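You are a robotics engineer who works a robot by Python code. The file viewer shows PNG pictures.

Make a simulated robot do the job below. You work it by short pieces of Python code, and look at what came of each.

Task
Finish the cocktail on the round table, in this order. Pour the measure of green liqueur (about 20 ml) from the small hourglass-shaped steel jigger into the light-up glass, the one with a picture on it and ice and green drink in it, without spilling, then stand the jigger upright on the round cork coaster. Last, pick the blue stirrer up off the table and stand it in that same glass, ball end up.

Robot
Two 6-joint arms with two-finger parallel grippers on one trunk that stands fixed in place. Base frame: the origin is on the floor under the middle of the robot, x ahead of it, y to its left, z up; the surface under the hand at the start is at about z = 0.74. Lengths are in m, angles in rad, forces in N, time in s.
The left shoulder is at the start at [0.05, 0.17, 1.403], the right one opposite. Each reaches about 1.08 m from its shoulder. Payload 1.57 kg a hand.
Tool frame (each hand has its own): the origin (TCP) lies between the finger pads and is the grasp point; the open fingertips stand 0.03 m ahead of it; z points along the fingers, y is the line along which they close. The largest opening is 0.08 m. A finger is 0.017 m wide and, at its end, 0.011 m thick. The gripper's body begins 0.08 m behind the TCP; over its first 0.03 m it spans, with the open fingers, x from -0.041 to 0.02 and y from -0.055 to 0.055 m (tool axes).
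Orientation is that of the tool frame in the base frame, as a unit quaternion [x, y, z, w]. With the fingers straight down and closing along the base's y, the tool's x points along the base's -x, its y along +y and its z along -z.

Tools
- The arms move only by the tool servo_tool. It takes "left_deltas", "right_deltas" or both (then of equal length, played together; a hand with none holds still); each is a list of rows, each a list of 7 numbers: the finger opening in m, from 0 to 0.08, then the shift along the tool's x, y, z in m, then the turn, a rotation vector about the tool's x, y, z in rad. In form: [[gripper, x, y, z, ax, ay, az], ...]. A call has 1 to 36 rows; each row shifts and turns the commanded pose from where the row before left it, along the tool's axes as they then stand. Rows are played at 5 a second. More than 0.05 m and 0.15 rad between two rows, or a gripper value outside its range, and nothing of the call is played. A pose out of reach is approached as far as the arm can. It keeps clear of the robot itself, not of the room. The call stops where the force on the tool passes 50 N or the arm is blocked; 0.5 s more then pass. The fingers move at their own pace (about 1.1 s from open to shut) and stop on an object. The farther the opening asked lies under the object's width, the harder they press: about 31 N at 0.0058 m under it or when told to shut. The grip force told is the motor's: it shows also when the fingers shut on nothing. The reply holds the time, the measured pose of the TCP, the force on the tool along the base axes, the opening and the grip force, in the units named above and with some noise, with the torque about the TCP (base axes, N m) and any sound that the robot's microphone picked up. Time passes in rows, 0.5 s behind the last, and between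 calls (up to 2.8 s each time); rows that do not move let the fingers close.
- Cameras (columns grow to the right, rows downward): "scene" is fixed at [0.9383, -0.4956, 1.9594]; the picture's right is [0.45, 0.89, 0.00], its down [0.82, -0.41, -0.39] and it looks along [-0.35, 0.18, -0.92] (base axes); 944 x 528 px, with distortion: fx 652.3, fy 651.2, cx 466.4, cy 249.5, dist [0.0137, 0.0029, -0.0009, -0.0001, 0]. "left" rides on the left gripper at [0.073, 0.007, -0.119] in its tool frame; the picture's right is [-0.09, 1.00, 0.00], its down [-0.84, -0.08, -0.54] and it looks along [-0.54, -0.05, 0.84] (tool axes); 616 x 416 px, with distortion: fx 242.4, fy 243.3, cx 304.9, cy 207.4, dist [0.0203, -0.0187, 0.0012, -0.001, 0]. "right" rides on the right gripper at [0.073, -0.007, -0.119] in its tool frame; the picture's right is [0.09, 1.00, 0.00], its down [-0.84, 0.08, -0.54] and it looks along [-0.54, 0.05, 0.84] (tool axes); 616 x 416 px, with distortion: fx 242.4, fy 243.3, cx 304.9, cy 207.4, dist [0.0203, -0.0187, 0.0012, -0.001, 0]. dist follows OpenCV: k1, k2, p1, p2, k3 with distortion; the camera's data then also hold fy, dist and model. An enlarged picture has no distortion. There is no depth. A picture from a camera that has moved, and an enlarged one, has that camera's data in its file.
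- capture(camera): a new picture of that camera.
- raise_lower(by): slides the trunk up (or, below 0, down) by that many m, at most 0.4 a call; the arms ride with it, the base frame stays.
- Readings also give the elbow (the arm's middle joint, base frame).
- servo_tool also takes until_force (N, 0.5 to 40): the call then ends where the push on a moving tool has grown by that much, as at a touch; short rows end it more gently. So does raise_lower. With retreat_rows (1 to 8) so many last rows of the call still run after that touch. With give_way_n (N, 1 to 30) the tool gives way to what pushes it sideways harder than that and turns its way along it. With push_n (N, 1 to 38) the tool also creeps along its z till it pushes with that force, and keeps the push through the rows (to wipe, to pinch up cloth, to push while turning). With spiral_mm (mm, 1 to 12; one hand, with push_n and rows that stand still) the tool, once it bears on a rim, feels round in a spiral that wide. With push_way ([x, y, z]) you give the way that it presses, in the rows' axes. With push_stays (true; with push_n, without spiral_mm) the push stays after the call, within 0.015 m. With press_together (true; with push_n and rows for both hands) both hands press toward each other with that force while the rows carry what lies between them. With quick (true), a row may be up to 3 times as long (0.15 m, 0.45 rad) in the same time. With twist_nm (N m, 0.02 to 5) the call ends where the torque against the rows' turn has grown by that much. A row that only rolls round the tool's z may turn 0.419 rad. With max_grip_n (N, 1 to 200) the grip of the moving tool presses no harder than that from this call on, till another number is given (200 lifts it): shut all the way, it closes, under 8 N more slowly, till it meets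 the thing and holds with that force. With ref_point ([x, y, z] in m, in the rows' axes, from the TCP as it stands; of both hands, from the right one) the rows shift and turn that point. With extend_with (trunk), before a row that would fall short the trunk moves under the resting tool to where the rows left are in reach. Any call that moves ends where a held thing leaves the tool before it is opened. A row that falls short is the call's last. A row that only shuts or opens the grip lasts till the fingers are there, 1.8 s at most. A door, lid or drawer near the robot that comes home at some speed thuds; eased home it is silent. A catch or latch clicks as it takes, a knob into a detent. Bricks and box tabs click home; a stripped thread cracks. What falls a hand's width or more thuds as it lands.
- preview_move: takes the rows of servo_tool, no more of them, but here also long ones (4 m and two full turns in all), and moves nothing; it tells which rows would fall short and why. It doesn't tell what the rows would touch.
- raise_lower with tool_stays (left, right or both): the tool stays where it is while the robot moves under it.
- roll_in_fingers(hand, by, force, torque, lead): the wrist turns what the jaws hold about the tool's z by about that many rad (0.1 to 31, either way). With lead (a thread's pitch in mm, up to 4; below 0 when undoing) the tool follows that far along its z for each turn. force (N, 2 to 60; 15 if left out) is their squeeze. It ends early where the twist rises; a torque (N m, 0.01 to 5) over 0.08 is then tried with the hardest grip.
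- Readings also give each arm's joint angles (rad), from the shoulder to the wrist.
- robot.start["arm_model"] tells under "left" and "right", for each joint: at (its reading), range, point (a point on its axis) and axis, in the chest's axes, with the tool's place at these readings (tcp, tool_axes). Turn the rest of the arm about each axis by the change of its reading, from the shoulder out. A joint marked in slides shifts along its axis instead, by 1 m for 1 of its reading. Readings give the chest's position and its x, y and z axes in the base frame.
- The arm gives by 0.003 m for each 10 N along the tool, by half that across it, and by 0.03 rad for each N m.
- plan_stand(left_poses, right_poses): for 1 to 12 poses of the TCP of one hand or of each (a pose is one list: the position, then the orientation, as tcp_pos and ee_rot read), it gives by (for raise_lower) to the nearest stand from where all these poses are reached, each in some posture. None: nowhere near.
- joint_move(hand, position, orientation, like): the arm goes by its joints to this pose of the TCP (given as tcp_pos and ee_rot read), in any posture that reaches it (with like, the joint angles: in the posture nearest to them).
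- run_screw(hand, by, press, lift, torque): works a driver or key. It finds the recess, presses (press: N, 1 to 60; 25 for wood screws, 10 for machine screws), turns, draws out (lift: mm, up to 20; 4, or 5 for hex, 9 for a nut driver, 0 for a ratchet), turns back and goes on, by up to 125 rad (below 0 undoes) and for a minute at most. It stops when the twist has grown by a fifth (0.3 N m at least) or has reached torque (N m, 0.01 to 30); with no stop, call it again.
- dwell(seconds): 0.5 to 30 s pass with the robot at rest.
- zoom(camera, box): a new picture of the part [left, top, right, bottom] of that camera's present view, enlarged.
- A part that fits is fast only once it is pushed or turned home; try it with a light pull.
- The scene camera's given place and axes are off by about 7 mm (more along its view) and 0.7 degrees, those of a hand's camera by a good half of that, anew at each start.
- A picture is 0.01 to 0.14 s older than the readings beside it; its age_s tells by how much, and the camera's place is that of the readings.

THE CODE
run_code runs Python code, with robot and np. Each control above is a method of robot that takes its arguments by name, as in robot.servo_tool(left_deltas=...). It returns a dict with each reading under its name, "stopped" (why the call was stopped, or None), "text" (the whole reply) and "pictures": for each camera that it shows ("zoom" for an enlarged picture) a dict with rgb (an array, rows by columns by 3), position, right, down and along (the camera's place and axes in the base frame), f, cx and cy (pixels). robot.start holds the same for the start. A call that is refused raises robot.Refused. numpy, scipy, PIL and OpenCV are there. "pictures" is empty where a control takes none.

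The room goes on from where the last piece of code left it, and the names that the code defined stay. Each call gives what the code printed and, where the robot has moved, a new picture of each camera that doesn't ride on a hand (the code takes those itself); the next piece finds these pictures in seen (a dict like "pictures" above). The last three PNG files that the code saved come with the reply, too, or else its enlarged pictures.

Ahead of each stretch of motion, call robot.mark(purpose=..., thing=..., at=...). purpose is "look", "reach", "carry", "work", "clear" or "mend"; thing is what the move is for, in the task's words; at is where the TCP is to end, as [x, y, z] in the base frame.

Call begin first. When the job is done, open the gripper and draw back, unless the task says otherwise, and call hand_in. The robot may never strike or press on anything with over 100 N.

Request:
begin()

```text
The code runs in /workdir/runs/start0.
time: 0.0
left_tcp_pos: [0.7927, 0.1692, 1.1824]
left_ee_rot: [0.0, 1.0, 0.0, 0.0]
left_force: [-0.6, 0.3, -0.3]
left_wrist_torque: [0.0, -0.03, 0.03]
left_finger_gap: 0.0801
left_finger_force: 0.0
left_joint angles: [0.0, 0.0, 0.157, 0.187, 0.0, -1.571, 0.0]
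left_elbow: [0.6921, 0.1713, 1.4028]
right_tcp_pos: [0.2055, -0.6375, 1.1815]
right_ee_rot: [0.001, 1.0, 0.0, 0.001]
right_force: [0.6, -0.7, 0.5]
right_wrist_torque: [-0.01, -0.02, -0.01]
right_finger_gap: 0.08
right_finger_force: 0.0
right_joint angles: [1.25, 0.0, 0.054, 0.037, 0.0, -1.571, -1.25]
right_elbow: [0.1731, -0.5414, 1.4029]
trunk travel left (down, up): [-0.908, 0.062]
chest position: [0.0009, -0.0019, 1.4016]
chest axes: [[1.0, 0.0, -0.0002], [0.0, 1.0, 0.0006], [0.0002, -0.0006, 1.0]]
at 0 s; pictures: scene
```

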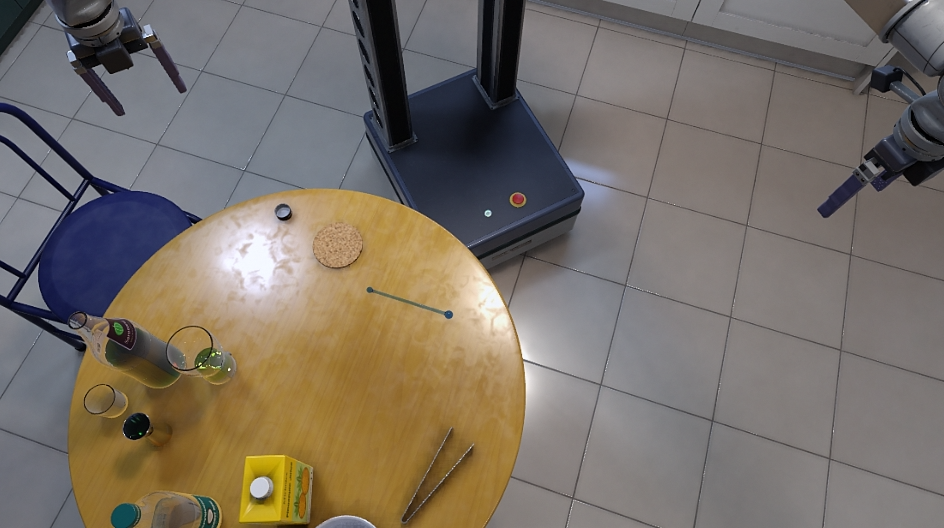

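```python
from PIL import Image
import json
print(robot.start.keys())
print(robot.start['arm_model'])
P=robot.start['pictures']['scene']
print({k:v for k,v in P.items() if k!='rgb'})
def save(p,name): Image.fromarray(p['rgb']).save(name)
z1=robot.zoom(camera='scene',box=[50,290,270,470])['pictures']['zoom'];save(z1,'a.png')
print({k:v for k,v in z1.items() if k!='rgb'}, z1['rgb'].shape)
l=robot.capture(camera='left')['pictures']['left'];save(l,'b.png')
r=robot.capture(camera='right')['pictures']['right'];save(r,'c.png')
print({k:v for k,v in r.items() if k!='rgb'})
```

```text
dict_keys(['stopped', 'text', 'time', 'left_tcp_pos', 'left_ee_rot', 'left_force', 'left_wrist_torque', 'left_finger_gap', 'left_finger_force', 'left_joint angles', 'left_elbow', 'right_tcp_pos', 'right_ee_rot', 'right_force', 'right_wrist_torque', 'right_finger_gap', 'right_finger_force', 'right_joint angles', 'right_elbow', 'trunk travel left (down, up)', 'chest position', 'chest axes', 'pictures', 'arm_model'])
{'left': {'at': [0.0, 0.0, 0.15673, 0.18588, 0.0, -1.5708, 0.0], 'range': [[-1.8675, 1.8675], [0.0, 0.0], [0.0, 0.24435], [0.0, 0.24435], [-2.86234, 2.86234], [-2.00713, 2.00713], [-3.00197, 3.00197]], 'point': [[0.0498, 0.1708, -0.1094], [0.0497, 0.1709, 0.0006], [0.4864, 0.1709, 0.0007], [0.6923, 0.1709, 0.0007], [0.6923, 0.1709, 0.0007], [0.7923, 0.1709, 0.0007], [0.7923, 0.1709, -0.0643]], 'axis': [[-0.0002, 0.0006, 1.0], [0.0, 0.0, 0.0], [1.0, 0.0, 0.0002], [1.0, 0.0, 0.0002], [-1.0, 0.0, -0.0002], [0.0, -1.0, 0.0006], [-0.0001, 0.0006, 1.0]], 'slides': [False, False, True, True, False, False, False], 'tcp': [0.7923, 0.1708, -0.2193], 'tool_axes': [[-1.0, 0.0, -0.0001], [0.0, 1.0, -0.0006], [0.0001, -0.0006, -1.0]]}, 'right': {'at': [1.25, 0.0, 0.0548, 0.03665, 0.0, -1.5708, -1.25],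 'range': [[-1.8675, 1.8675], [0.0, 0.0], [0.0, 0.24435], [0.0, 0.24435], [-2.86234, 2.86234], [-2.00713, 2.00713], [-3.00197, 3.00197]], 'point': [[0.0498, -0.1692, -0.1092], [0.0497, -0.1691, 0.0008], [0.1553, -0.4868, 0.001], [0.1732, -0.5405, 0.0011], [0.1732, -0.5405, 0.0011], [0.2047, -0.6354, 0.0011], [0.2047, -0.6355, -0.0639]], 'axis': [[0.0002, -0.0006, -1.0], [0.0, 0.0, 0.0], [0.3154, -0.949, 0.0007], [0.3154, -0.949, 0.0007], [0.3154, -0.949, 0.0007], [-0.949, -0.3153, 0.0001], [0.0001, -0.0006, -1.0]], 'slides': [False, False, True, True, False, False, False], 'tcp': [0.2047, -0.6356, -0.2189], 'tool_axes': [[-1.0, 0.0, -0.0001], [0.0, 1.0, -0.0006], [0.0001, -0.0006, -1.0]]}}
{'position': array([ 0.9383, -0.4956,  1.9594]), 'right': array([0.4484, 0.8938, 0.    ]), 'down': array([ 0.822 , -0.4124, -0.3927]), 'along': array([-0.351 ,  0.1761, -0.9197]), 'f': 652.3, 'cx': 466.4, 'cy': 249.5, 'fy': 651.2, 'dist': array([ 0.0137,  0.0029, -0.0009, -0.0001,  0.    ]), 'model': 'radial', 'age_s': 0.036}
{'position': array([ 0.9383, -0.4956,  1.9594]), 'right': array([0.4484, 0.8938, 0.    ]), 'down': array([ 0.822 , -0.4124, -0.3927]), 'along': array([-0.351 ,  0.1761, -0.9197]), 'f': 1896.6, 'cx': 1358.4, 'cy': -118.1, 'age_s': 0.036} (523, 944, 3)
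{'position': array([ 0.1324, -0.6433,  1.3003]), 'right': array([-0.0918,  0.9958,  0.0017]), 'down': array([0.8365, 0.0762, 0.5427]), 'along': array([ 0.5404,  0.0513, -0.8399]), 'f': 242.4, 'cx': 304.9, 'cy': 207.4, 'fy': 243.3, 'dist': array([ 0.0203, -0.0187,  0.0012, -0.001 ,  0.    ]), 'model': 'radial', 'age_s': 0.032}
at 0 s; pictures: a.png, b.png, c.png
```

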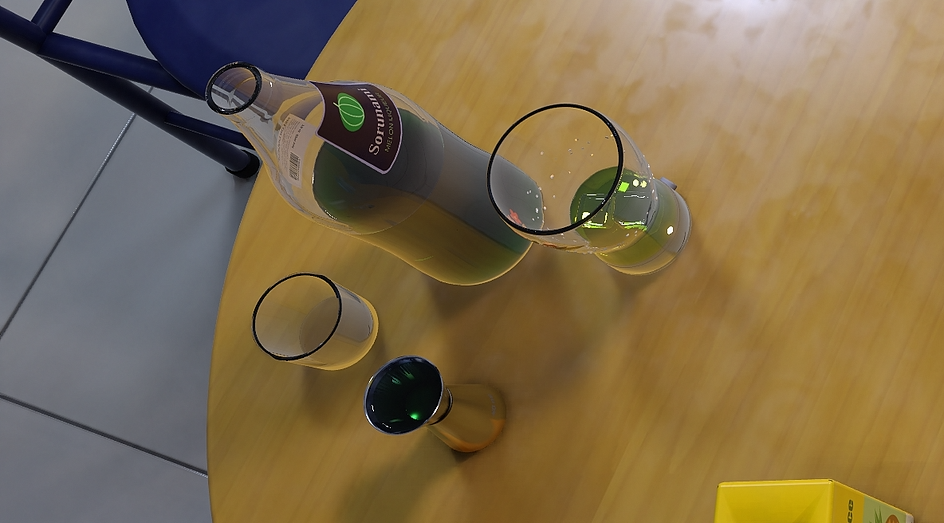

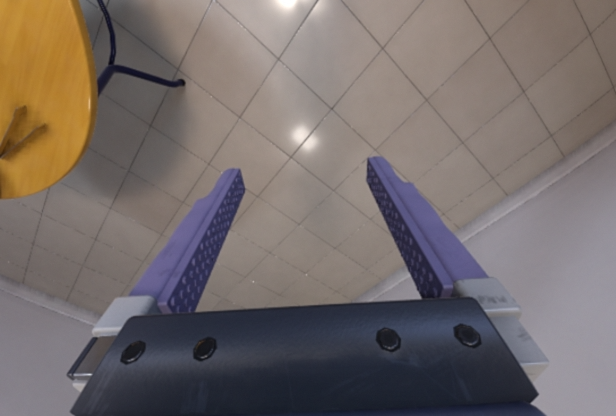

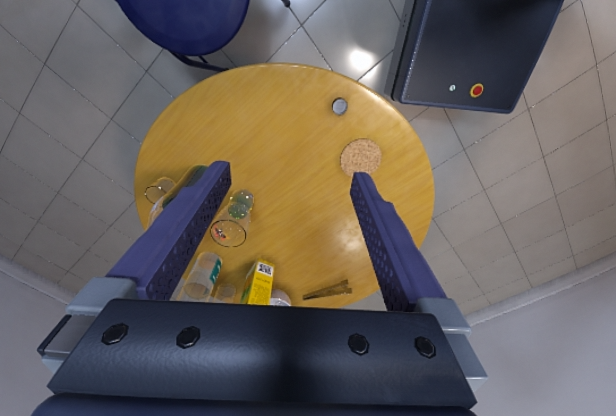

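```python
import cv2
from scipy.spatial.transform import Rotation as R
def ray(p,u,v):
    fx=p['f'];fy=p.get('fy',fx)
    if 'dist' in p:
        K=np.array([[fx,0,p['cx']],[0,fy,p['cy']],[0,0,1]])
        x,y=cv2.undistortPoints(np.array([[[u,v]]],float),K,np.array(p['dist']))[0,0]
    else: x=(u-p['cx'])/fx;y=(v-p['cy'])/fy
    d=p['along']+x*p['right']+y*p['down']
    return np.array(p['position']),d/np.linalg.norm(d)
def onz(p,u,v,z):
    o,d=ray(p,u,v);return o+d*(z-o[2])/d[2]
def proj(p,X):
    X=np.atleast_2d(X)-p['position']
    x=X@p['right']/(X@p['along']);y=X@p['down']/(X@p['along'])
    if 'dist' in p:
        k1,k2,p1,p2,k3=p['dist'];r2=x*x+y*y;c=1+k1*r2+k2*r2*r2
        x,y=x*c+2*p1*x*y+p2*(r2+2*x*x),y*c+p1*(r2+2*y*y)+2*p2*x*y
    return np.c_[p['cx']+p['f']*x,p['cy']+p.get('fy',p['f'])*y]
def tri(*rs):
    A=np.zeros((3,3));b=np.zeros(3)
    for o,d in rs:
        M=np.eye(3)-np.outer(d,d);A+=M;b+=M@o
    X=np.linalg.solve(A,b)
    return X,[np.linalg.norm(np.cross(X-o,d)) for o,d in rs]
np.set_printoptions(precision=4,suppress=True)
S0=P;R0=r
for n,uv in dict(coaster=(338,245),cap=(284,213),st1=(370,290),st2=(449,315),glassbase=(219,368),jigbase=(157,434),shotbase=(113,402),bottlebase=(160,366),carton=(285,495),e1=(525,390),e2=(68,430),e3=(320,188)).items():
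    print(n,onz(S0,*uv,0.74))
print(tri(ray(S0,338,245),ray(R0,361,158)))
print(tri(ray(S0,283,211),ray(R0,339.5,106)))
print(tri(ray(S0,190,348),ray(R0,228,233)))
zj=robot.zoom(camera='scene',box=[70,370,210,460])['pictures']['zoom'];save(zj,'a.png')
zg=robot.zoom(camera='scene',box=[130,310,280,395])['pictures']['zoom'];save(zg,'b.png')
zr=robot.zoom(camera='right',box=[130,150,290,270])['pictures']['zoom'];save(zr,'c.png')
```

```text
coaster [ 0.3467 -0.4915  0.74  ]
cap [ 0.229  -0.5641  0.74  ]
st1 [ 0.4654 -0.4718  0.74  ]
st2 [ 0.582  -0.3548  0.74  ]
glassbase [ 0.4815 -0.7873  0.74  ]
jigbase [ 0.5471 -0.9246  0.74  ]
shotbase [ 0.4549 -0.9804  0.74  ]
bottlebase [ 0.4281 -0.8848  0.74  ]
carton [ 0.7486 -0.7549  0.74  ]
e1 [ 0.7763 -0.2924  0.74  ]
e2 [ 0.4681 -1.0651  0.74  ]
e3 [ 0.2074 -0.4754  0.74  ]
(array([ 0.342 , -0.488 ,  0.7331]), [np.float64(0.003714430325926), np.float64(0.0037144303259261315)])
(array([ 0.2263, -0.5616,  0.7457]), [np.float64(0.002517395481440423), np.float64(0.002517395481440231)])
(array([ 0.4817, -0.7822,  0.8845]), [np.float64(0.0030672061384590444), np.float64(0.003067206138458909)])
at 0 s; pictures: a.png, b.png, c.png
```

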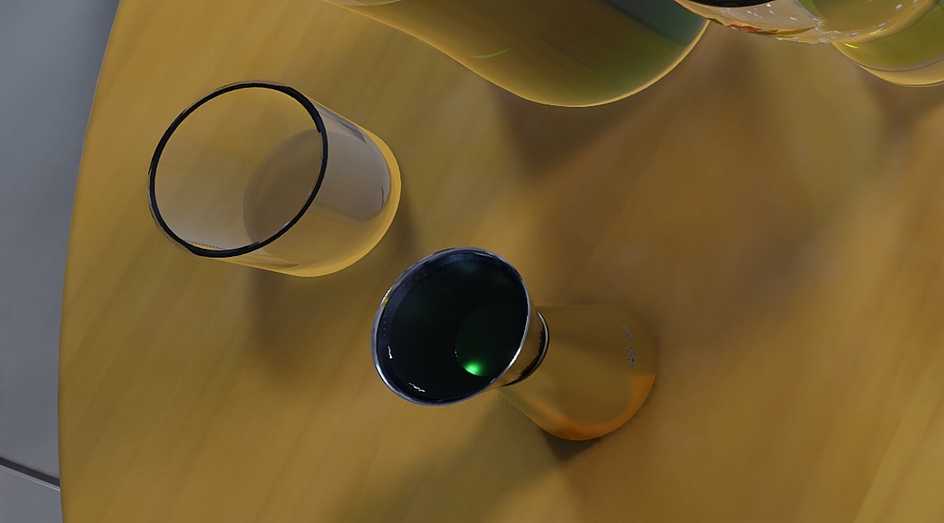

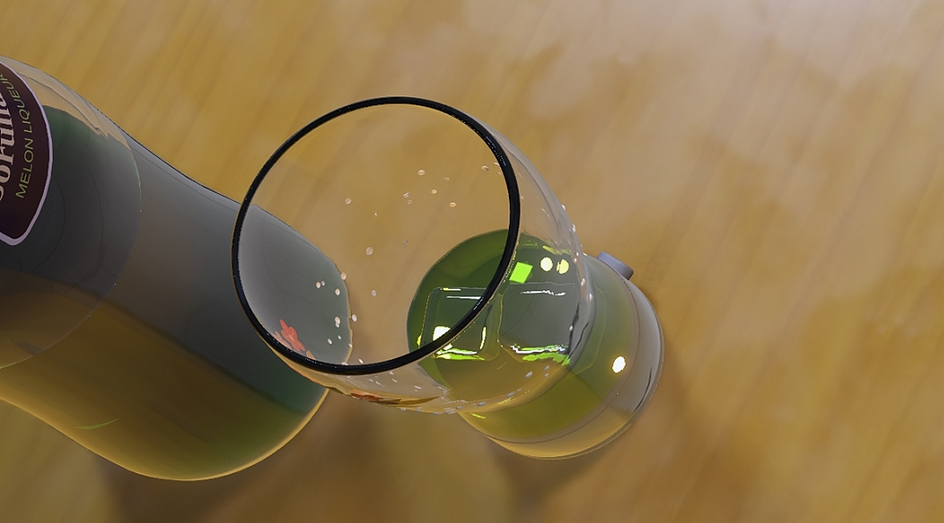

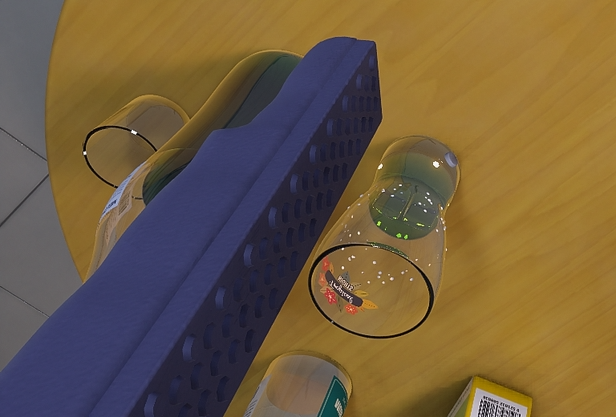

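```python
zs=robot.zoom(camera='scene',box=[340,262,480,342])['pictures']['zoom'];save(zs,'a.png')
zb=robot.zoom(camera='scene',box=[80,380,400,528])['pictures']['zoom'];save(zb,'b.png')
zr2=robot.zoom(camera='right',box=[150,210,330,330])['pictures']['zoom'];save(zr2,'c.png')
```

```text
at 0 s; pictures: a.png, b.png, c.png
```

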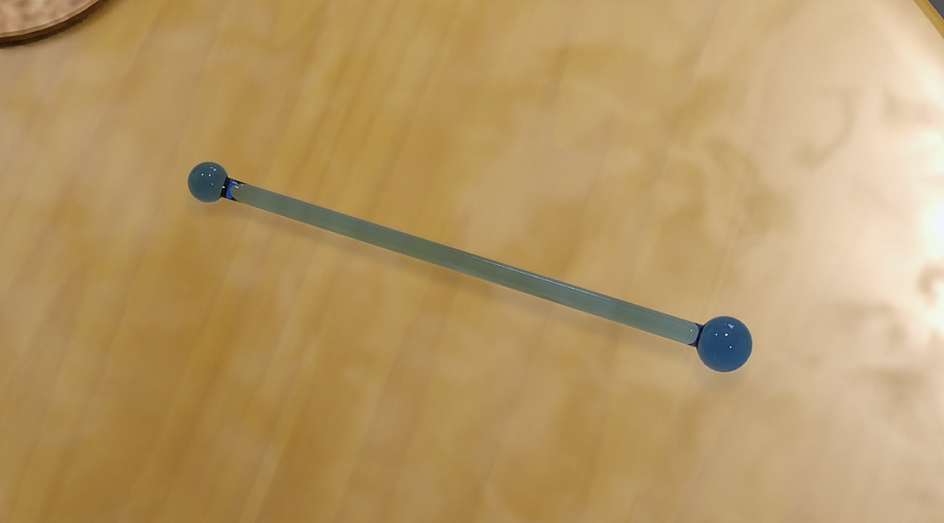

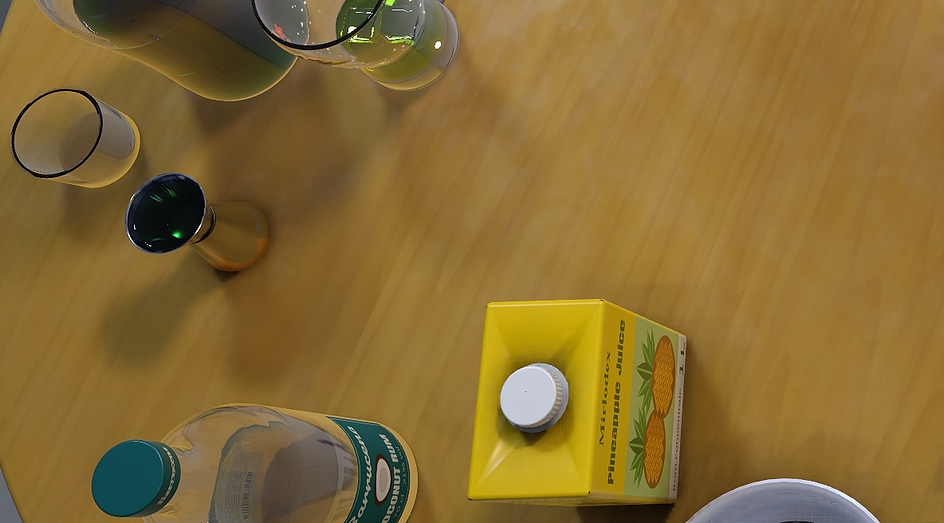

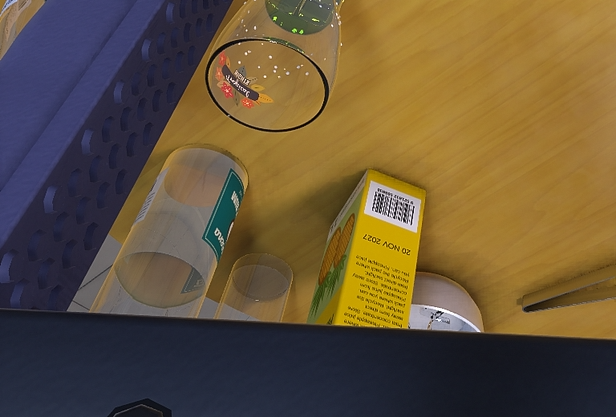

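```python
zh=robot.zoom(camera='scene',box=[0,0,260,145])['pictures']['zoom'];save(zh,'a.png')
zh2=robot.zoom(camera='scene',box=[560,0,944,230])['pictures']['zoom'];save(zh2,'b.png')
zc=robot.zoom(camera='scene',box=[255,190,405,275])['pictures']['zoom'];save(zc,'c.png')
```

```text
at 0 s; pictures: a.png, b.png, c.png
```

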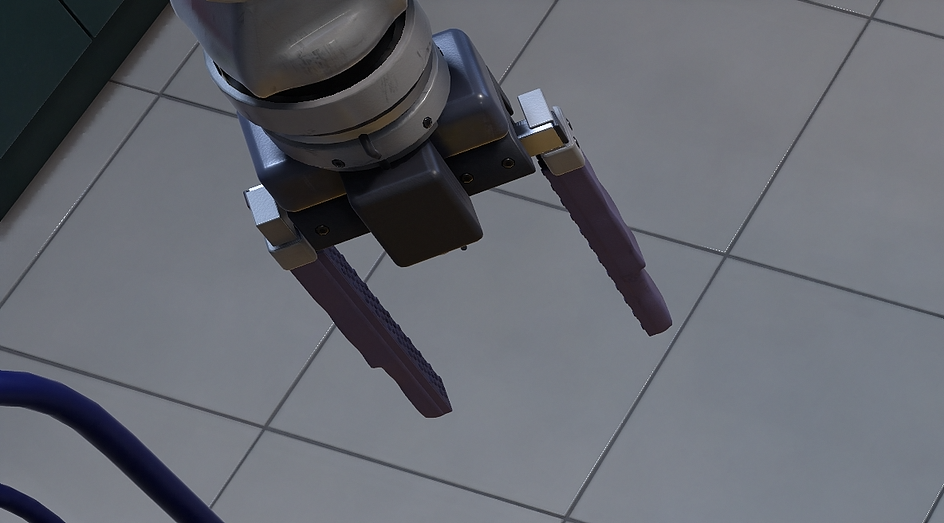

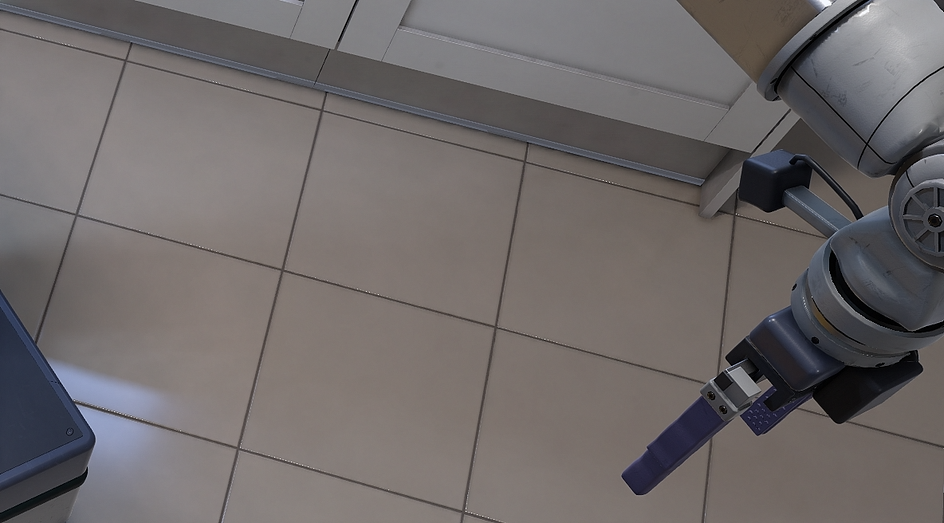

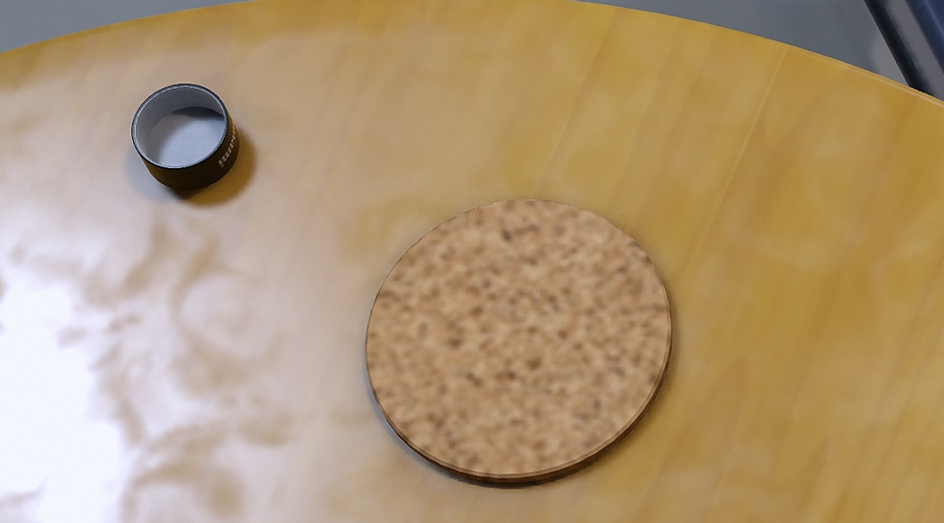

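```python
from scipy.optimize import least_squares
def circ(p,pts,z):
    Q=np.array([onz(p,u,v,z)[:2] for u,v in pts])
    A=np.c_[2*Q,np.ones(len(Q))];s=np.linalg.lstsq(A,(Q**2).sum(1),rcond=None)[0]
    c=s[:2];r=np.sqrt(s[2]+c@c)
    f=least_squares(lambda x:np.linalg.norm(Q-x[:2],axis=1)-x[2],[*c,r])
    return f.x,np.abs(f.fun).max()
jr=[(372,345),(385,295),(420,260),(465,247),(510,264),(531,305),(522,355),(485,393),(435,406),(390,388)]
jb=[(655,365),(650,335),(645,398),(620,427),(585,440),(555,435)]
gr=[(232,258),(250,190),(310,123),(393,97),(480,120),(521,205),(500,285),(440,348),(345,375),(262,338)]
gb=[(664,348),(655,310),(650,395),(610,440),(550,460),(500,447)]
for z in (0.735,0.74):
    print('jb',circ(zj,jb,z),'gb',circ(zg,gb,z))
for z in (0.81,0.82,0.83,0.84): print(z,'jr',circ(zj,jr,z))
for z in (0.87,0.88,0.89): 
    print(z,'gr',circ(zg,gr,z), circ(zr,[(308,285),(320,256),(358,243),(410,260),(434,297),(420,326),(378,338),(330,320)],z))
sr=[(149,185),(175,122),(250,82),(310,102),(328,155),(300,218),(215,257),(165,230)]
sb=[(400,185),(390,150),(385,235),(350,266),(310,277)]
print('shot',circ(zj,sb,.74),[circ(zj,sr,z) for z in (.79,.80,.81)])
print('bottle base',circ(zj,[(707,25),(680,62),(630,95),(570,107),(520,97)],.74))
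for z in (0.98,1.0,1.02,1.04):print('bottle top',z,onz(z1,233,88,z),'rum top',onz(zb,128,479,z))
print('rum base',circ(zb,[(417,480),(410,452),(392,430),(412,505)],.74), circ(zr2,[(165,165),(178,149),(205,144),(232,153),(247,172)],.74))
print('carton base',onz(zb,686,335,.74),onz(zb,676,503,.74),onz(zr2,368,168,.74),onz(zr2,426,188,.74))
for z in (.92,.94,.96):print('carton top',z,[onz(zb,*uv,z)[:2] for uv in [(487,301),(604,299),(590,497),(468,499)]])
print('coaster',circ(zc,[(367,345),(400,260),(470,210),(530,198),(620,228),(671,320),(640,410),(570,462),(500,476),(410,440)],.745))
print('stir',onz(zs,208,182,.746),onz(zs,725,344,.748))
o,d=ray(zs,725,344);L=(0.748-o[2])/d[2];print(L,zs['f'],55/zs['f']*L,40/zs['f']*L,21/zs['f']*L)
print('table',circ(S0,[(525,390),(68,430),(320,188),(200,222),(110,305),(470,250),(487,524),(85,524)],.74))
```

```text
jb (array([ 0.549 , -0.9206,  0.0203]), np.float64(0.00021131597473961553)) gb (array([ 0.4813, -0.7873,  0.0308]), np.float64(0.0002927105070522941))
jb (array([ 0.5506, -0.9189,  0.0202]), np.float64(0.00021045303776850988)) gb (array([ 0.4832, -0.7861,  0.0307]), np.float64(0.0002915151848338071))
0.81 jr (array([ 0.5415, -0.9272,  0.0232]), np.float64(0.0005845710796122602))
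0.82 jr (array([ 0.5449, -0.9235,  0.023 ]), np.float64(0.0005794851990611263))
0.83 jr (array([ 0.5484, -0.9197,  0.0228]), np.float64(0.0005743993184929991))
0.84 jr (array([ 0.5518, -0.916 ,  0.0226]), np.float64(0.0005693134378916102))
0.87 gr (array([ 0.4746, -0.7899,  0.0396]), np.float64(0.0005278904058330439)) (array([ 0.4965, -0.7827,  0.0398]), np.float64(0.0006969938272757478))
0.88 gr (array([ 0.4789, -0.7872,  0.0392]), np.float64(0.0005230447074024702)) (array([ 0.488 , -0.7795,  0.0389]), np.float64(0.0006807959691972412))
0.89 gr (array([ 0.4831, -0.7845,  0.0388]), np.float64(0.0005181990087795435)) (array([ 0.4795, -0.7762,  0.0379]), np.float64(0.0006645981113037533))
shot (array([ 0.461 , -0.9791,  0.0237]), np.float64(0.000208824949730832)) [(array([ 0.459 , -0.9801,  0.0266]), np.float64(0.00039309905591598457)), (array([ 0.4631, -0.976 ,  0.0264]), np.float64(0.00038973751106052834)), (array([ 0.4672, -0.9718,  0.0261]), np.float64(0.00038637596620148124))]
bottle base (array([ 0.4296, -0.8819,  0.0421]), np.float64(0.0002833773210880394))
bottle top 0.98 [ 0.4012 -0.9017  0.98  ] rum top [ 0.7113 -0.9123  0.98  ]
bottle top 1.0 [ 0.4122 -0.8934  1.    ] rum top [ 0.716  -0.9038  1.    ]
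bottle top 1.02 [ 0.4232 -0.8851  1.02  ] rum top [ 0.7206 -0.8953  1.02  ]
bottle top 1.04 [ 0.4341 -0.8769  1.04  ] rum top [ 0.7252 -0.8868  1.04  ]
rum base (array([ 0.7198, -0.8997,  0.0374]), np.float64(0.0002895938310789742)) (array([ 0.7165, -0.8883,  0.0378]), np.float64(0.0006593144971015902))
carton base [ 0.7269 -0.6943  0.74  ] [ 0.8111 -0.7335  0.74  ] [ 0.6955 -0.7399  0.74  ] [ 0.7166 -0.686   0.74  ]
carton top 0.92 [array([ 0.6966, -0.7504]), array([ 0.7227, -0.6963]), array([ 0.8082, -0.7355]), array([ 0.782 , -0.7898])]
carton top 0.94 [array([ 0.7013, -0.7455]), array([ 0.7268, -0.6924]), array([ 0.8107, -0.7309]), array([ 0.785 , -0.7841])]
carton top 0.96 [array([ 0.7059, -0.7406]), array([ 0.731 , -0.6885]), array([ 0.8132, -0.7262]), array([ 0.788 , -0.7785])]
coaster (array([ 0.3478, -0.4914,  0.0499]), np.float64(0.00035870196036452))
stir [ 0.467  -0.4726  0.746 ] [ 0.5835 -0.3557  0.748 ]
1.2700303463394524 4257.2 0.01640788993908435 0.011933010864788617 0.006264830704014023
table (array([ 0.5821, -0.6618,  0.418 ]), np.float64(0.0021172777492233785))
at 0 s; pictures: none, as the robot has not moved
```

```python
SH=np.array([0.0507,-0.1711])
def Rz(a):return R.from_rotvec([0,0,a]).as_matrix()
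def tool(az,pitch,camtop=True):
    a,p=np.radians(az),np.radians(pitch)
    h=np.array([np.cos(a),np.sin(a),0]);up=np.array([0,0,1.])
    z=h*np.cos(p)-up*np.sin(p);x=h*np.sin(p)+up*np.cos(p)
    if not camtop:x=-x
    return np.c_[x,np.cross(z,x),z]
def ik(p,M):
    w=p-0.22*M[:,2];d=w[:2]-SH;rad=np.linalg.norm(d);az=np.arctan2(d[1],d[0])
    L=Rz(-az)@M
    T0=np.array([[0,0,1.],[0,1,0],[-1,0,0]])  # tool at q4=q5=q6=0
    E=L@T0.T
    a,b,c=R.from_matrix(E).as_euler('XYX')
    return np.array([-az,rad,w[2],a,-b,c])
st=robot.start
def pose(s):return np.array(s['right_tcp_pos']),R.from_quat(s['right_ee_rot']).as_matrix()
p0,M0=pose(st);print(ik(p0,M0))
def row(pa,Ma,pb,Mb,g):return [float(g),*map(float,Ma.T@(pb-pa)),*map(float,R.from_matrix(Ma.T@Mb).as_rotvec())]
J=np.array([0.550,-0.917,0.785])
for az in (-90,-105,-115):
  for pt in (30,45):
    for ct in (True,False):
        print(az,pt,ct,ik(J,tool(az,pt,ct)))
print(robot.preview_move(right_deltas=[row(p0,M0,p0+[0,0,-0.3],M0,0.08)])['text'])
print(robot.preview_move(right_deltas=[row(p0,M0,J,tool(-105,40,False),0.08)])['text'])
print(robot.preview_move(right_deltas=[row(p0,M0,J,tool(-105,40,True),0.08)])['text'])
print(robot.plan_stand(right_poses=[[*J,*R.from_matrix(tool(-105,40,True)).as_quat()]])['text'])
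print(onz(l,180,82,0))
```

```text
[ 1.2512  0.4913  1.4015  0.0019 -1.5702 -1.2492]
-90 30 True [ 0.8385  0.7468  0.895  -0.8585 -0.8711 -2.0784]
-90 30 False [ 0.8385  0.7468  0.895  -0.8585 -0.8711  1.0632]
-90 45 True [ 0.8688  0.7732  0.9406 -0.5734 -1.0005 -2.2671]
-90 45 False [ 0.8688  0.7732  0.9406 -0.5734 -1.0005  0.8745]
-105 30 True [ 0.7973  0.7853  0.895  -0.9796 -1.113  -1.8592]
-105 30 False [ 0.7973  0.7853  0.895  -0.9796 -1.113   1.2824]
-105 45 True [ 0.8348  0.8037  0.9406 -0.6988 -1.1774 -1.9988]
-105 45 False [ 0.8348  0.8037  0.9406 -0.6988 -1.1774  1.1428]
-115 30 True [ 0.7797  0.8153  0.895  -1.0208 -1.275  -1.7477]
-115 30 False [ 0.7797  0.8153  0.895  -1.0208 -1.275   1.3939]
-115 45 True [ 0.8195  0.8278  0.9406 -0.7478 -1.3033 -1.8484]
-115 45 False [ 0.8195  0.8278  0.9406 -0.7478 -1.3033  1.2932]
right hand would fall short: row 1 (row 1: the arm can't take that pose from this posture; short by 0.3 m and 0.0 rad; the last pose is in reach with the trunk moved by -0.3 m; with extend_with the robot looks for a place from which the rows are in reach)
right hand would fall short: row 1 (row 1: the arm can't take that pose from this posture; short by 0.594 m and 1.972 rad; no clear posture reaches the last pose from here; with extend_with the robot looks for a place from which the rows are in reach)
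right hand would fall short: row 1 (row 1: the arm can't take that pose from this posture; short by 0.594 m and 1.536 rad; no clear posture reaches the last pose from here; with extend_with the robot looks for a place from which the rows are in reach)
by: None
[ 0.7919 -0.4273  0.    ]
at 0 s; pictures: scene
```

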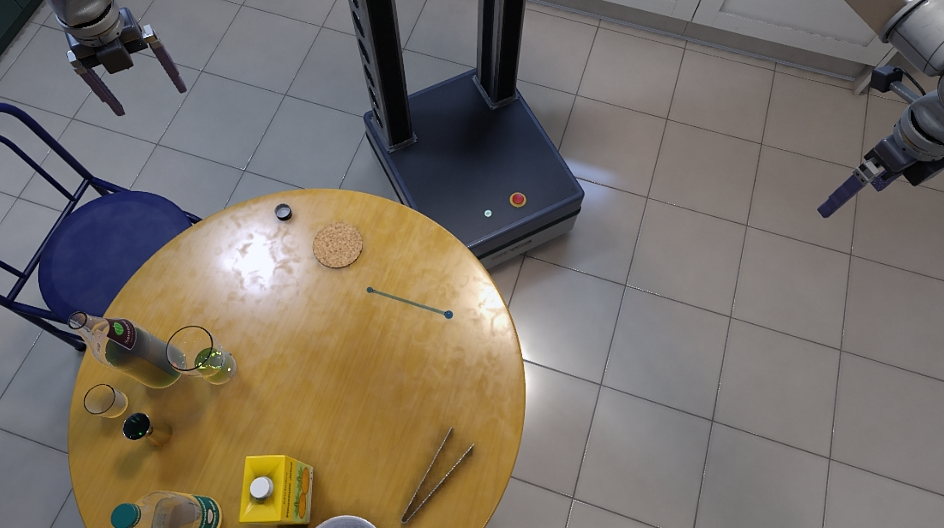

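```python
for dz in (0.002,0.005,0.01,0.02,0.03,0.05,0.08,0.12,0.2,-0.02,-0.05):
    o=robot.preview_move(right_deltas=[row(p0,M0,p0+[0,0,-dz],M0,0.08)]);print(dz,o['text'])
print(o.keys())
print(robot.preview_move(right_deltas=[[0.08,0,0,0.02,0,0,0]]*15)['text'])
print(robot.preview_move(right_deltas=[[0.08,0,0,0.02,0,0,0]]*15,left_deltas=[[0.08,0,0,0.02,0,0,0]]*15)['text'])
try: print(robot.preview_move(right_deltas=[[0.08,0,0,0.02,0,0,0]]*15,extend_with='trunk')['text'])
except Exception as e: print(e)
print([m for m in dir(robot) if not m.startswith('_')])
```

```text
0.002 every row is in reach
0.005 right hand would fall short: row 1 (row 1: the arm can't take that pose from this posture; short by 0.005 m and 0.0 rad; no clear posture reaches the last pose from here; with extend_with the robot looks for a place from which the rows are in reach)
0.01 right hand would fall short: row 1 (row 1: the arm can't take that pose from this posture; short by 0.01 m and 0.0 rad; no clear posture reaches the last pose from here; with extend_with the robot looks for a place from which the rows are in reach)
0.02 right hand would fall short: row 1 (row 1: the arm can't take that pose from this posture; short by 0.02 m and 0.0 rad; no clear posture reaches the last pose from here; with extend_with the robot looks for a place from which the rows are in reach)
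0.03 right hand would fall short: row 1 (row 1: the arm can't take that pose from this posture; short by 0.03 m and 0.0 rad; no clear posture reaches the last pose from here; with extend_with the robot looks for a place from which the rows are in reach)
0.05 right hand would fall short: row 1 (row 1: the arm can't take that pose from this posture; short by 0.05 m and 0.0 rad; the last pose is in reach with the trunk moved by -0.05 m; with extend_with the robot looks for a place from which the rows are in reach)
0.08 right hand would fall short: row 1 (row 1: the arm can't take that pose from this posture; short by 0.08 m and 0.0 rad; no clear posture reaches the last pose from here; with extend_with the robot looks for a place from which the rows are in reach)
0.12 right hand would fall short: row 1 (row 1: the arm can't take that pose from this posture; short by 0.12 m and 0.0 rad; no clear posture reaches the last pose from here; with extend_with the robot looks for a place from which the rows are in reach)
0.2 right hand would fall short: row 1 (row 1: the arm can't take that pose from this posture; short by 0.2 m and 0.0 rad; the last pose is in reach with the trunk moved by -0.2 m; with extend_with the robot looks for a place from which the rows are in reach)
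-0.02 right hand would fall short: row 1 (row 1: the arm can't take that pose from this posture; short by 0.02 m and 0.0 rad; no clear posture reaches the last pose from here; with extend_with the robot looks for a place from which the rows are in reach)
-0.05 right hand would fall short: row 1 (row 1: the arm can't take that pose from this posture; short by 0.05 m and 0.0 rad; the last pose is in reach with the trunk moved by 0.05 m; with extend_with the robot looks for a place from which the rows are in reach)
dict_keys(['stopped', 'text', 'right hand would fall short', 'pictures'])
right hand would fall short: row 1, 2, 3, 4, 5, 6, 7, 8, 9, 10, 11, 12, 13, 14, 15 (row 1: the arm can't take that pose from this posture; short by 0.02 m and 0.0 rad; the last pose is in reach with the trunk moved by -0.3 m; with extend_with the robot looks for a place from which the rows are in reach)
left hand would fall short: row 1, 2, 3, 4, 5, 6, 7, 8, 9, 10, 11, 12, 13, 14, 15 (row 1: the arm can't take that pose from this posture; short by 0.02 m and 0.0 rad; the last pose is in reach with the trunk moved by -0.3 m; with extend_with the robot looks for a place from which the rows are in reach)
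right hand would fall short: row 1, 2, 3, 4, 5, 6, 7, 8, 9, 10, 11, 12, 13, 14, 15 (row 1: the arm can't take that pose from this posture; short by 0.02 m and 0.0 rad; the last pose is in reach with the trunk moved by -0.3 m; with extend_with the robot looks for a place from which the rows are in reach)
right hand would fall short: row 1, 2, 3, 4, 5, 6, 7, 8, 9, 10, 11, 12, 13, 14, 15 (row 1: the arm can't take that pose from this posture; short by 0.02 m and 0.0 rad; the last pose is in reach with the trunk moved by -0.3 m; with extend_with the robot looks for a place from which the rows are in reach)
['Refused', 'start']
at 0 s; pictures: scene
```

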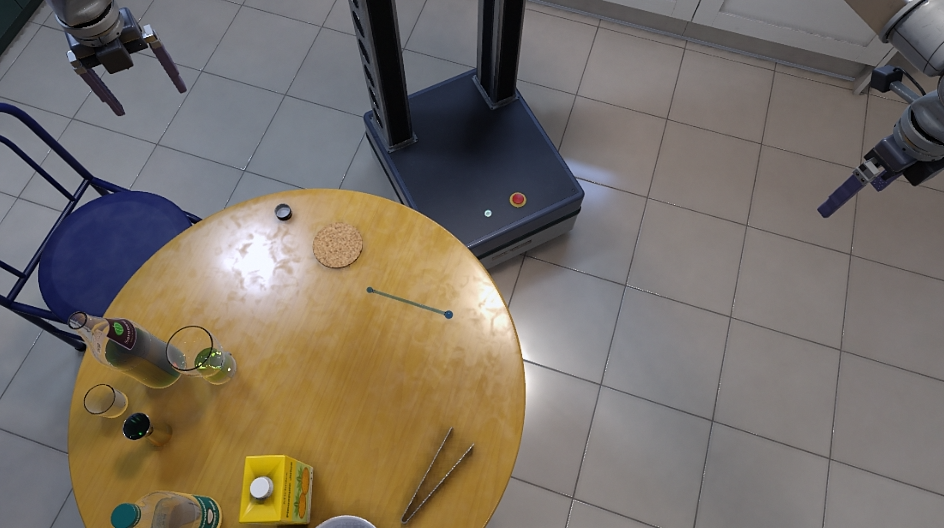

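```python
from PIL import ImageDraw
def overlay(p,curves,name,scale=1):
    im=Image.fromarray(p['rgb']);im=im.resize((im.width*scale,im.height*scale),Image.LANCZOS);d=ImageDraw.Draw(im)
    for C,col in curves:
        uv=(proj(p,np.array(C))+0.5)*scale-0.5
        if len(uv)==1:d.ellipse([uv[0,0]-2,uv[0,1]-2,uv[0,0]+2,uv[0,1]+2],fill=col)
        else:d.line([tuple(x) for x in uv],fill=col,width=1)
    im.save(name)
def ring(c,n,r):
    n=np.array(n,float);n/=np.linalg.norm(n);a=np.cross(n,[0.3,0.5,0.81]);a/=np.linalg.norm(a);b=np.cross(n,a)
    t=np.linspace(0,2*np.pi,49)[:,None];return np.array(c)+r*(a*np.cos(t)+b*np.sin(t))
zl=robot.zoom(camera='scene',box=[700,0,944,135])['pictures']['zoom']
pl=np.array(st['left_tcp_pos']);wl=pl+[0,0,.22]
cv=[([pl+[0,0,-.03],wl,wl-[.3,0,0]],'red')]
for d_ in (0.05,0.1,0.15): cv.append((ring(wl-[d_,0,0],[1,0,0],.04),'yellow'))
for d_ in (0.065,0.1): cv.append((ring(wl-[0,0,d_],[0,0,1],.035),'cyan'))
overlay(zh2,cv,'a.png')
cv=[([p0+[0,0,-.03],p0+[0,0,.22]],'red')]
for d_ in (0.12,0.155): cv.append((ring(p0+[0,0,d_],[0,0,1],.035),'cyan'))
for zz in (-.08,-.11): cv.append(([p0+M0@np.array([x,y,zz]) for x,y in [(-.041,-.055),(.02,-.055),(.02,.055),(-.041,.055),(-.041,-.055)]],'yellow'))
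for s in(-1,1):cv.append(([p0+M0@np.array([x,s*y,.03]) for x,y in [(-.0085,.04),(.0085,.04),(.0085,.051),(-.0085,.051),(-.0085,.04)]],'lime'))
overlay(zh,cv,'b.png')
for uv in [(108,299),(433,314),(47,388),(477,403),(92,279),(450,299),(38,350),(487,378)]:
    o,d=ray(R0,*uv);o=M0.T@(o-p0);d=M0.T@d
    print(uv,o+d*(0.02-o[0])/d[0],o+d*(0.01-o[0])/d[0])
for uv in [(229,162),(215,161),(355,172),(369,174)]:
    o,d=ray(R0,*uv);o=M0.T@(o-p0);d=M0.T@d
    print(uv,o+d*(0.03-o[2])/d[2])
```

```text
(108, 299) [ 0.02   -0.0471 -0.0824] [ 0.01   -0.0549 -0.0755]
(433, 314) [ 0.02    0.0318 -0.0815] [ 0.01    0.039  -0.0744]
(47, 388) [ 0.02   -0.0461 -0.1008] [ 0.01   -0.0537 -0.0974]
(477, 403) [ 0.02    0.0321 -0.1002] [ 0.01    0.0393 -0.0967]
(92, 279) [ 0.02   -0.0544 -0.0771] [ 0.01   -0.0636 -0.0691]
(450, 299) [ 0.02    0.0389 -0.0766] [ 0.01    0.0474 -0.0686]
(38, 350) [ 0.02   -0.0528 -0.0946] [ 0.01   -0.0617 -0.09  ]
(487, 378) [ 0.02    0.0369 -0.0958] [ 0.01    0.0451 -0.0914]
(229, 162) [ 0.0077 -0.0491  0.03  ]
(215, 161) [ 0.0076 -0.058   0.03  ]
(355, 172) [0.0085 0.034  0.03  ]
(369, 174) [0.0079 0.0437 0.03  ]
at 0 s; pictures: a.png, b.png
```

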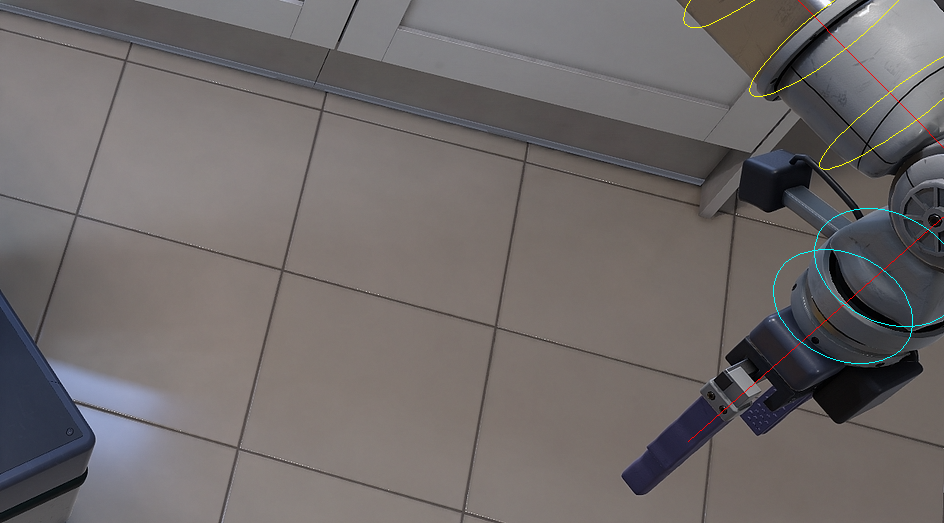

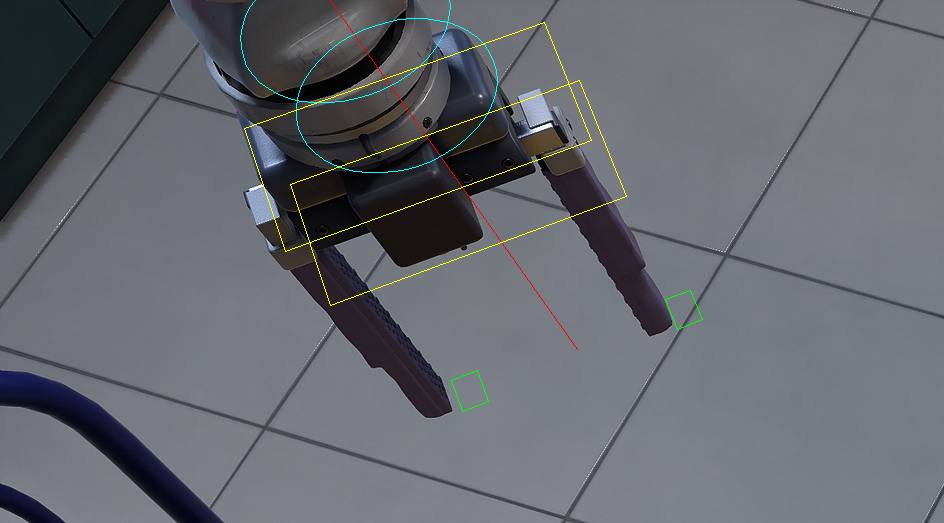

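```python
def Z(cam,box):return robot.zoom(camera=cam,box=[int(b) for b in box])['pictures']['zoom']
A1=Z('right',[190,120,410,268]);save(A1,'a.png')
A2=Z('right',[320,50,500,190]);save(A2,'b.png')
A3=Z('right',[270,255,390,325])
A4=Z('scene',[60,50,217,138]);A5=Z('scene',[787,150,944,238]);A6=Z('scene',[440,170,597,258]);A7=Z('scene',[370,420,540,528])
im=Image.new('RGB',(1888,1046))
for i,p in enumerate([A4,A5,A6,A7]):im.paste(Image.fromarray(p['rgb']),((i%2)*944,(i//2)*523))
im.save('c.png');print([p['rgb'].shape for p in (A1,A2,A4,A5,A6,A7)])
print(robot.zoom(camera='right',box=[0,0,100,100]).keys())
```

```text
[(417, 616, 3), (417, 616, 3), (523, 944, 3), (523, 944, 3), (523, 944, 3), (523, 944, 3)]
dict_keys(['stopped', 'text', '3.47 times; it has an f, cx and cy of its own', 'pictures'])
at 0 s; pictures: a.png, b.png, c.png
```

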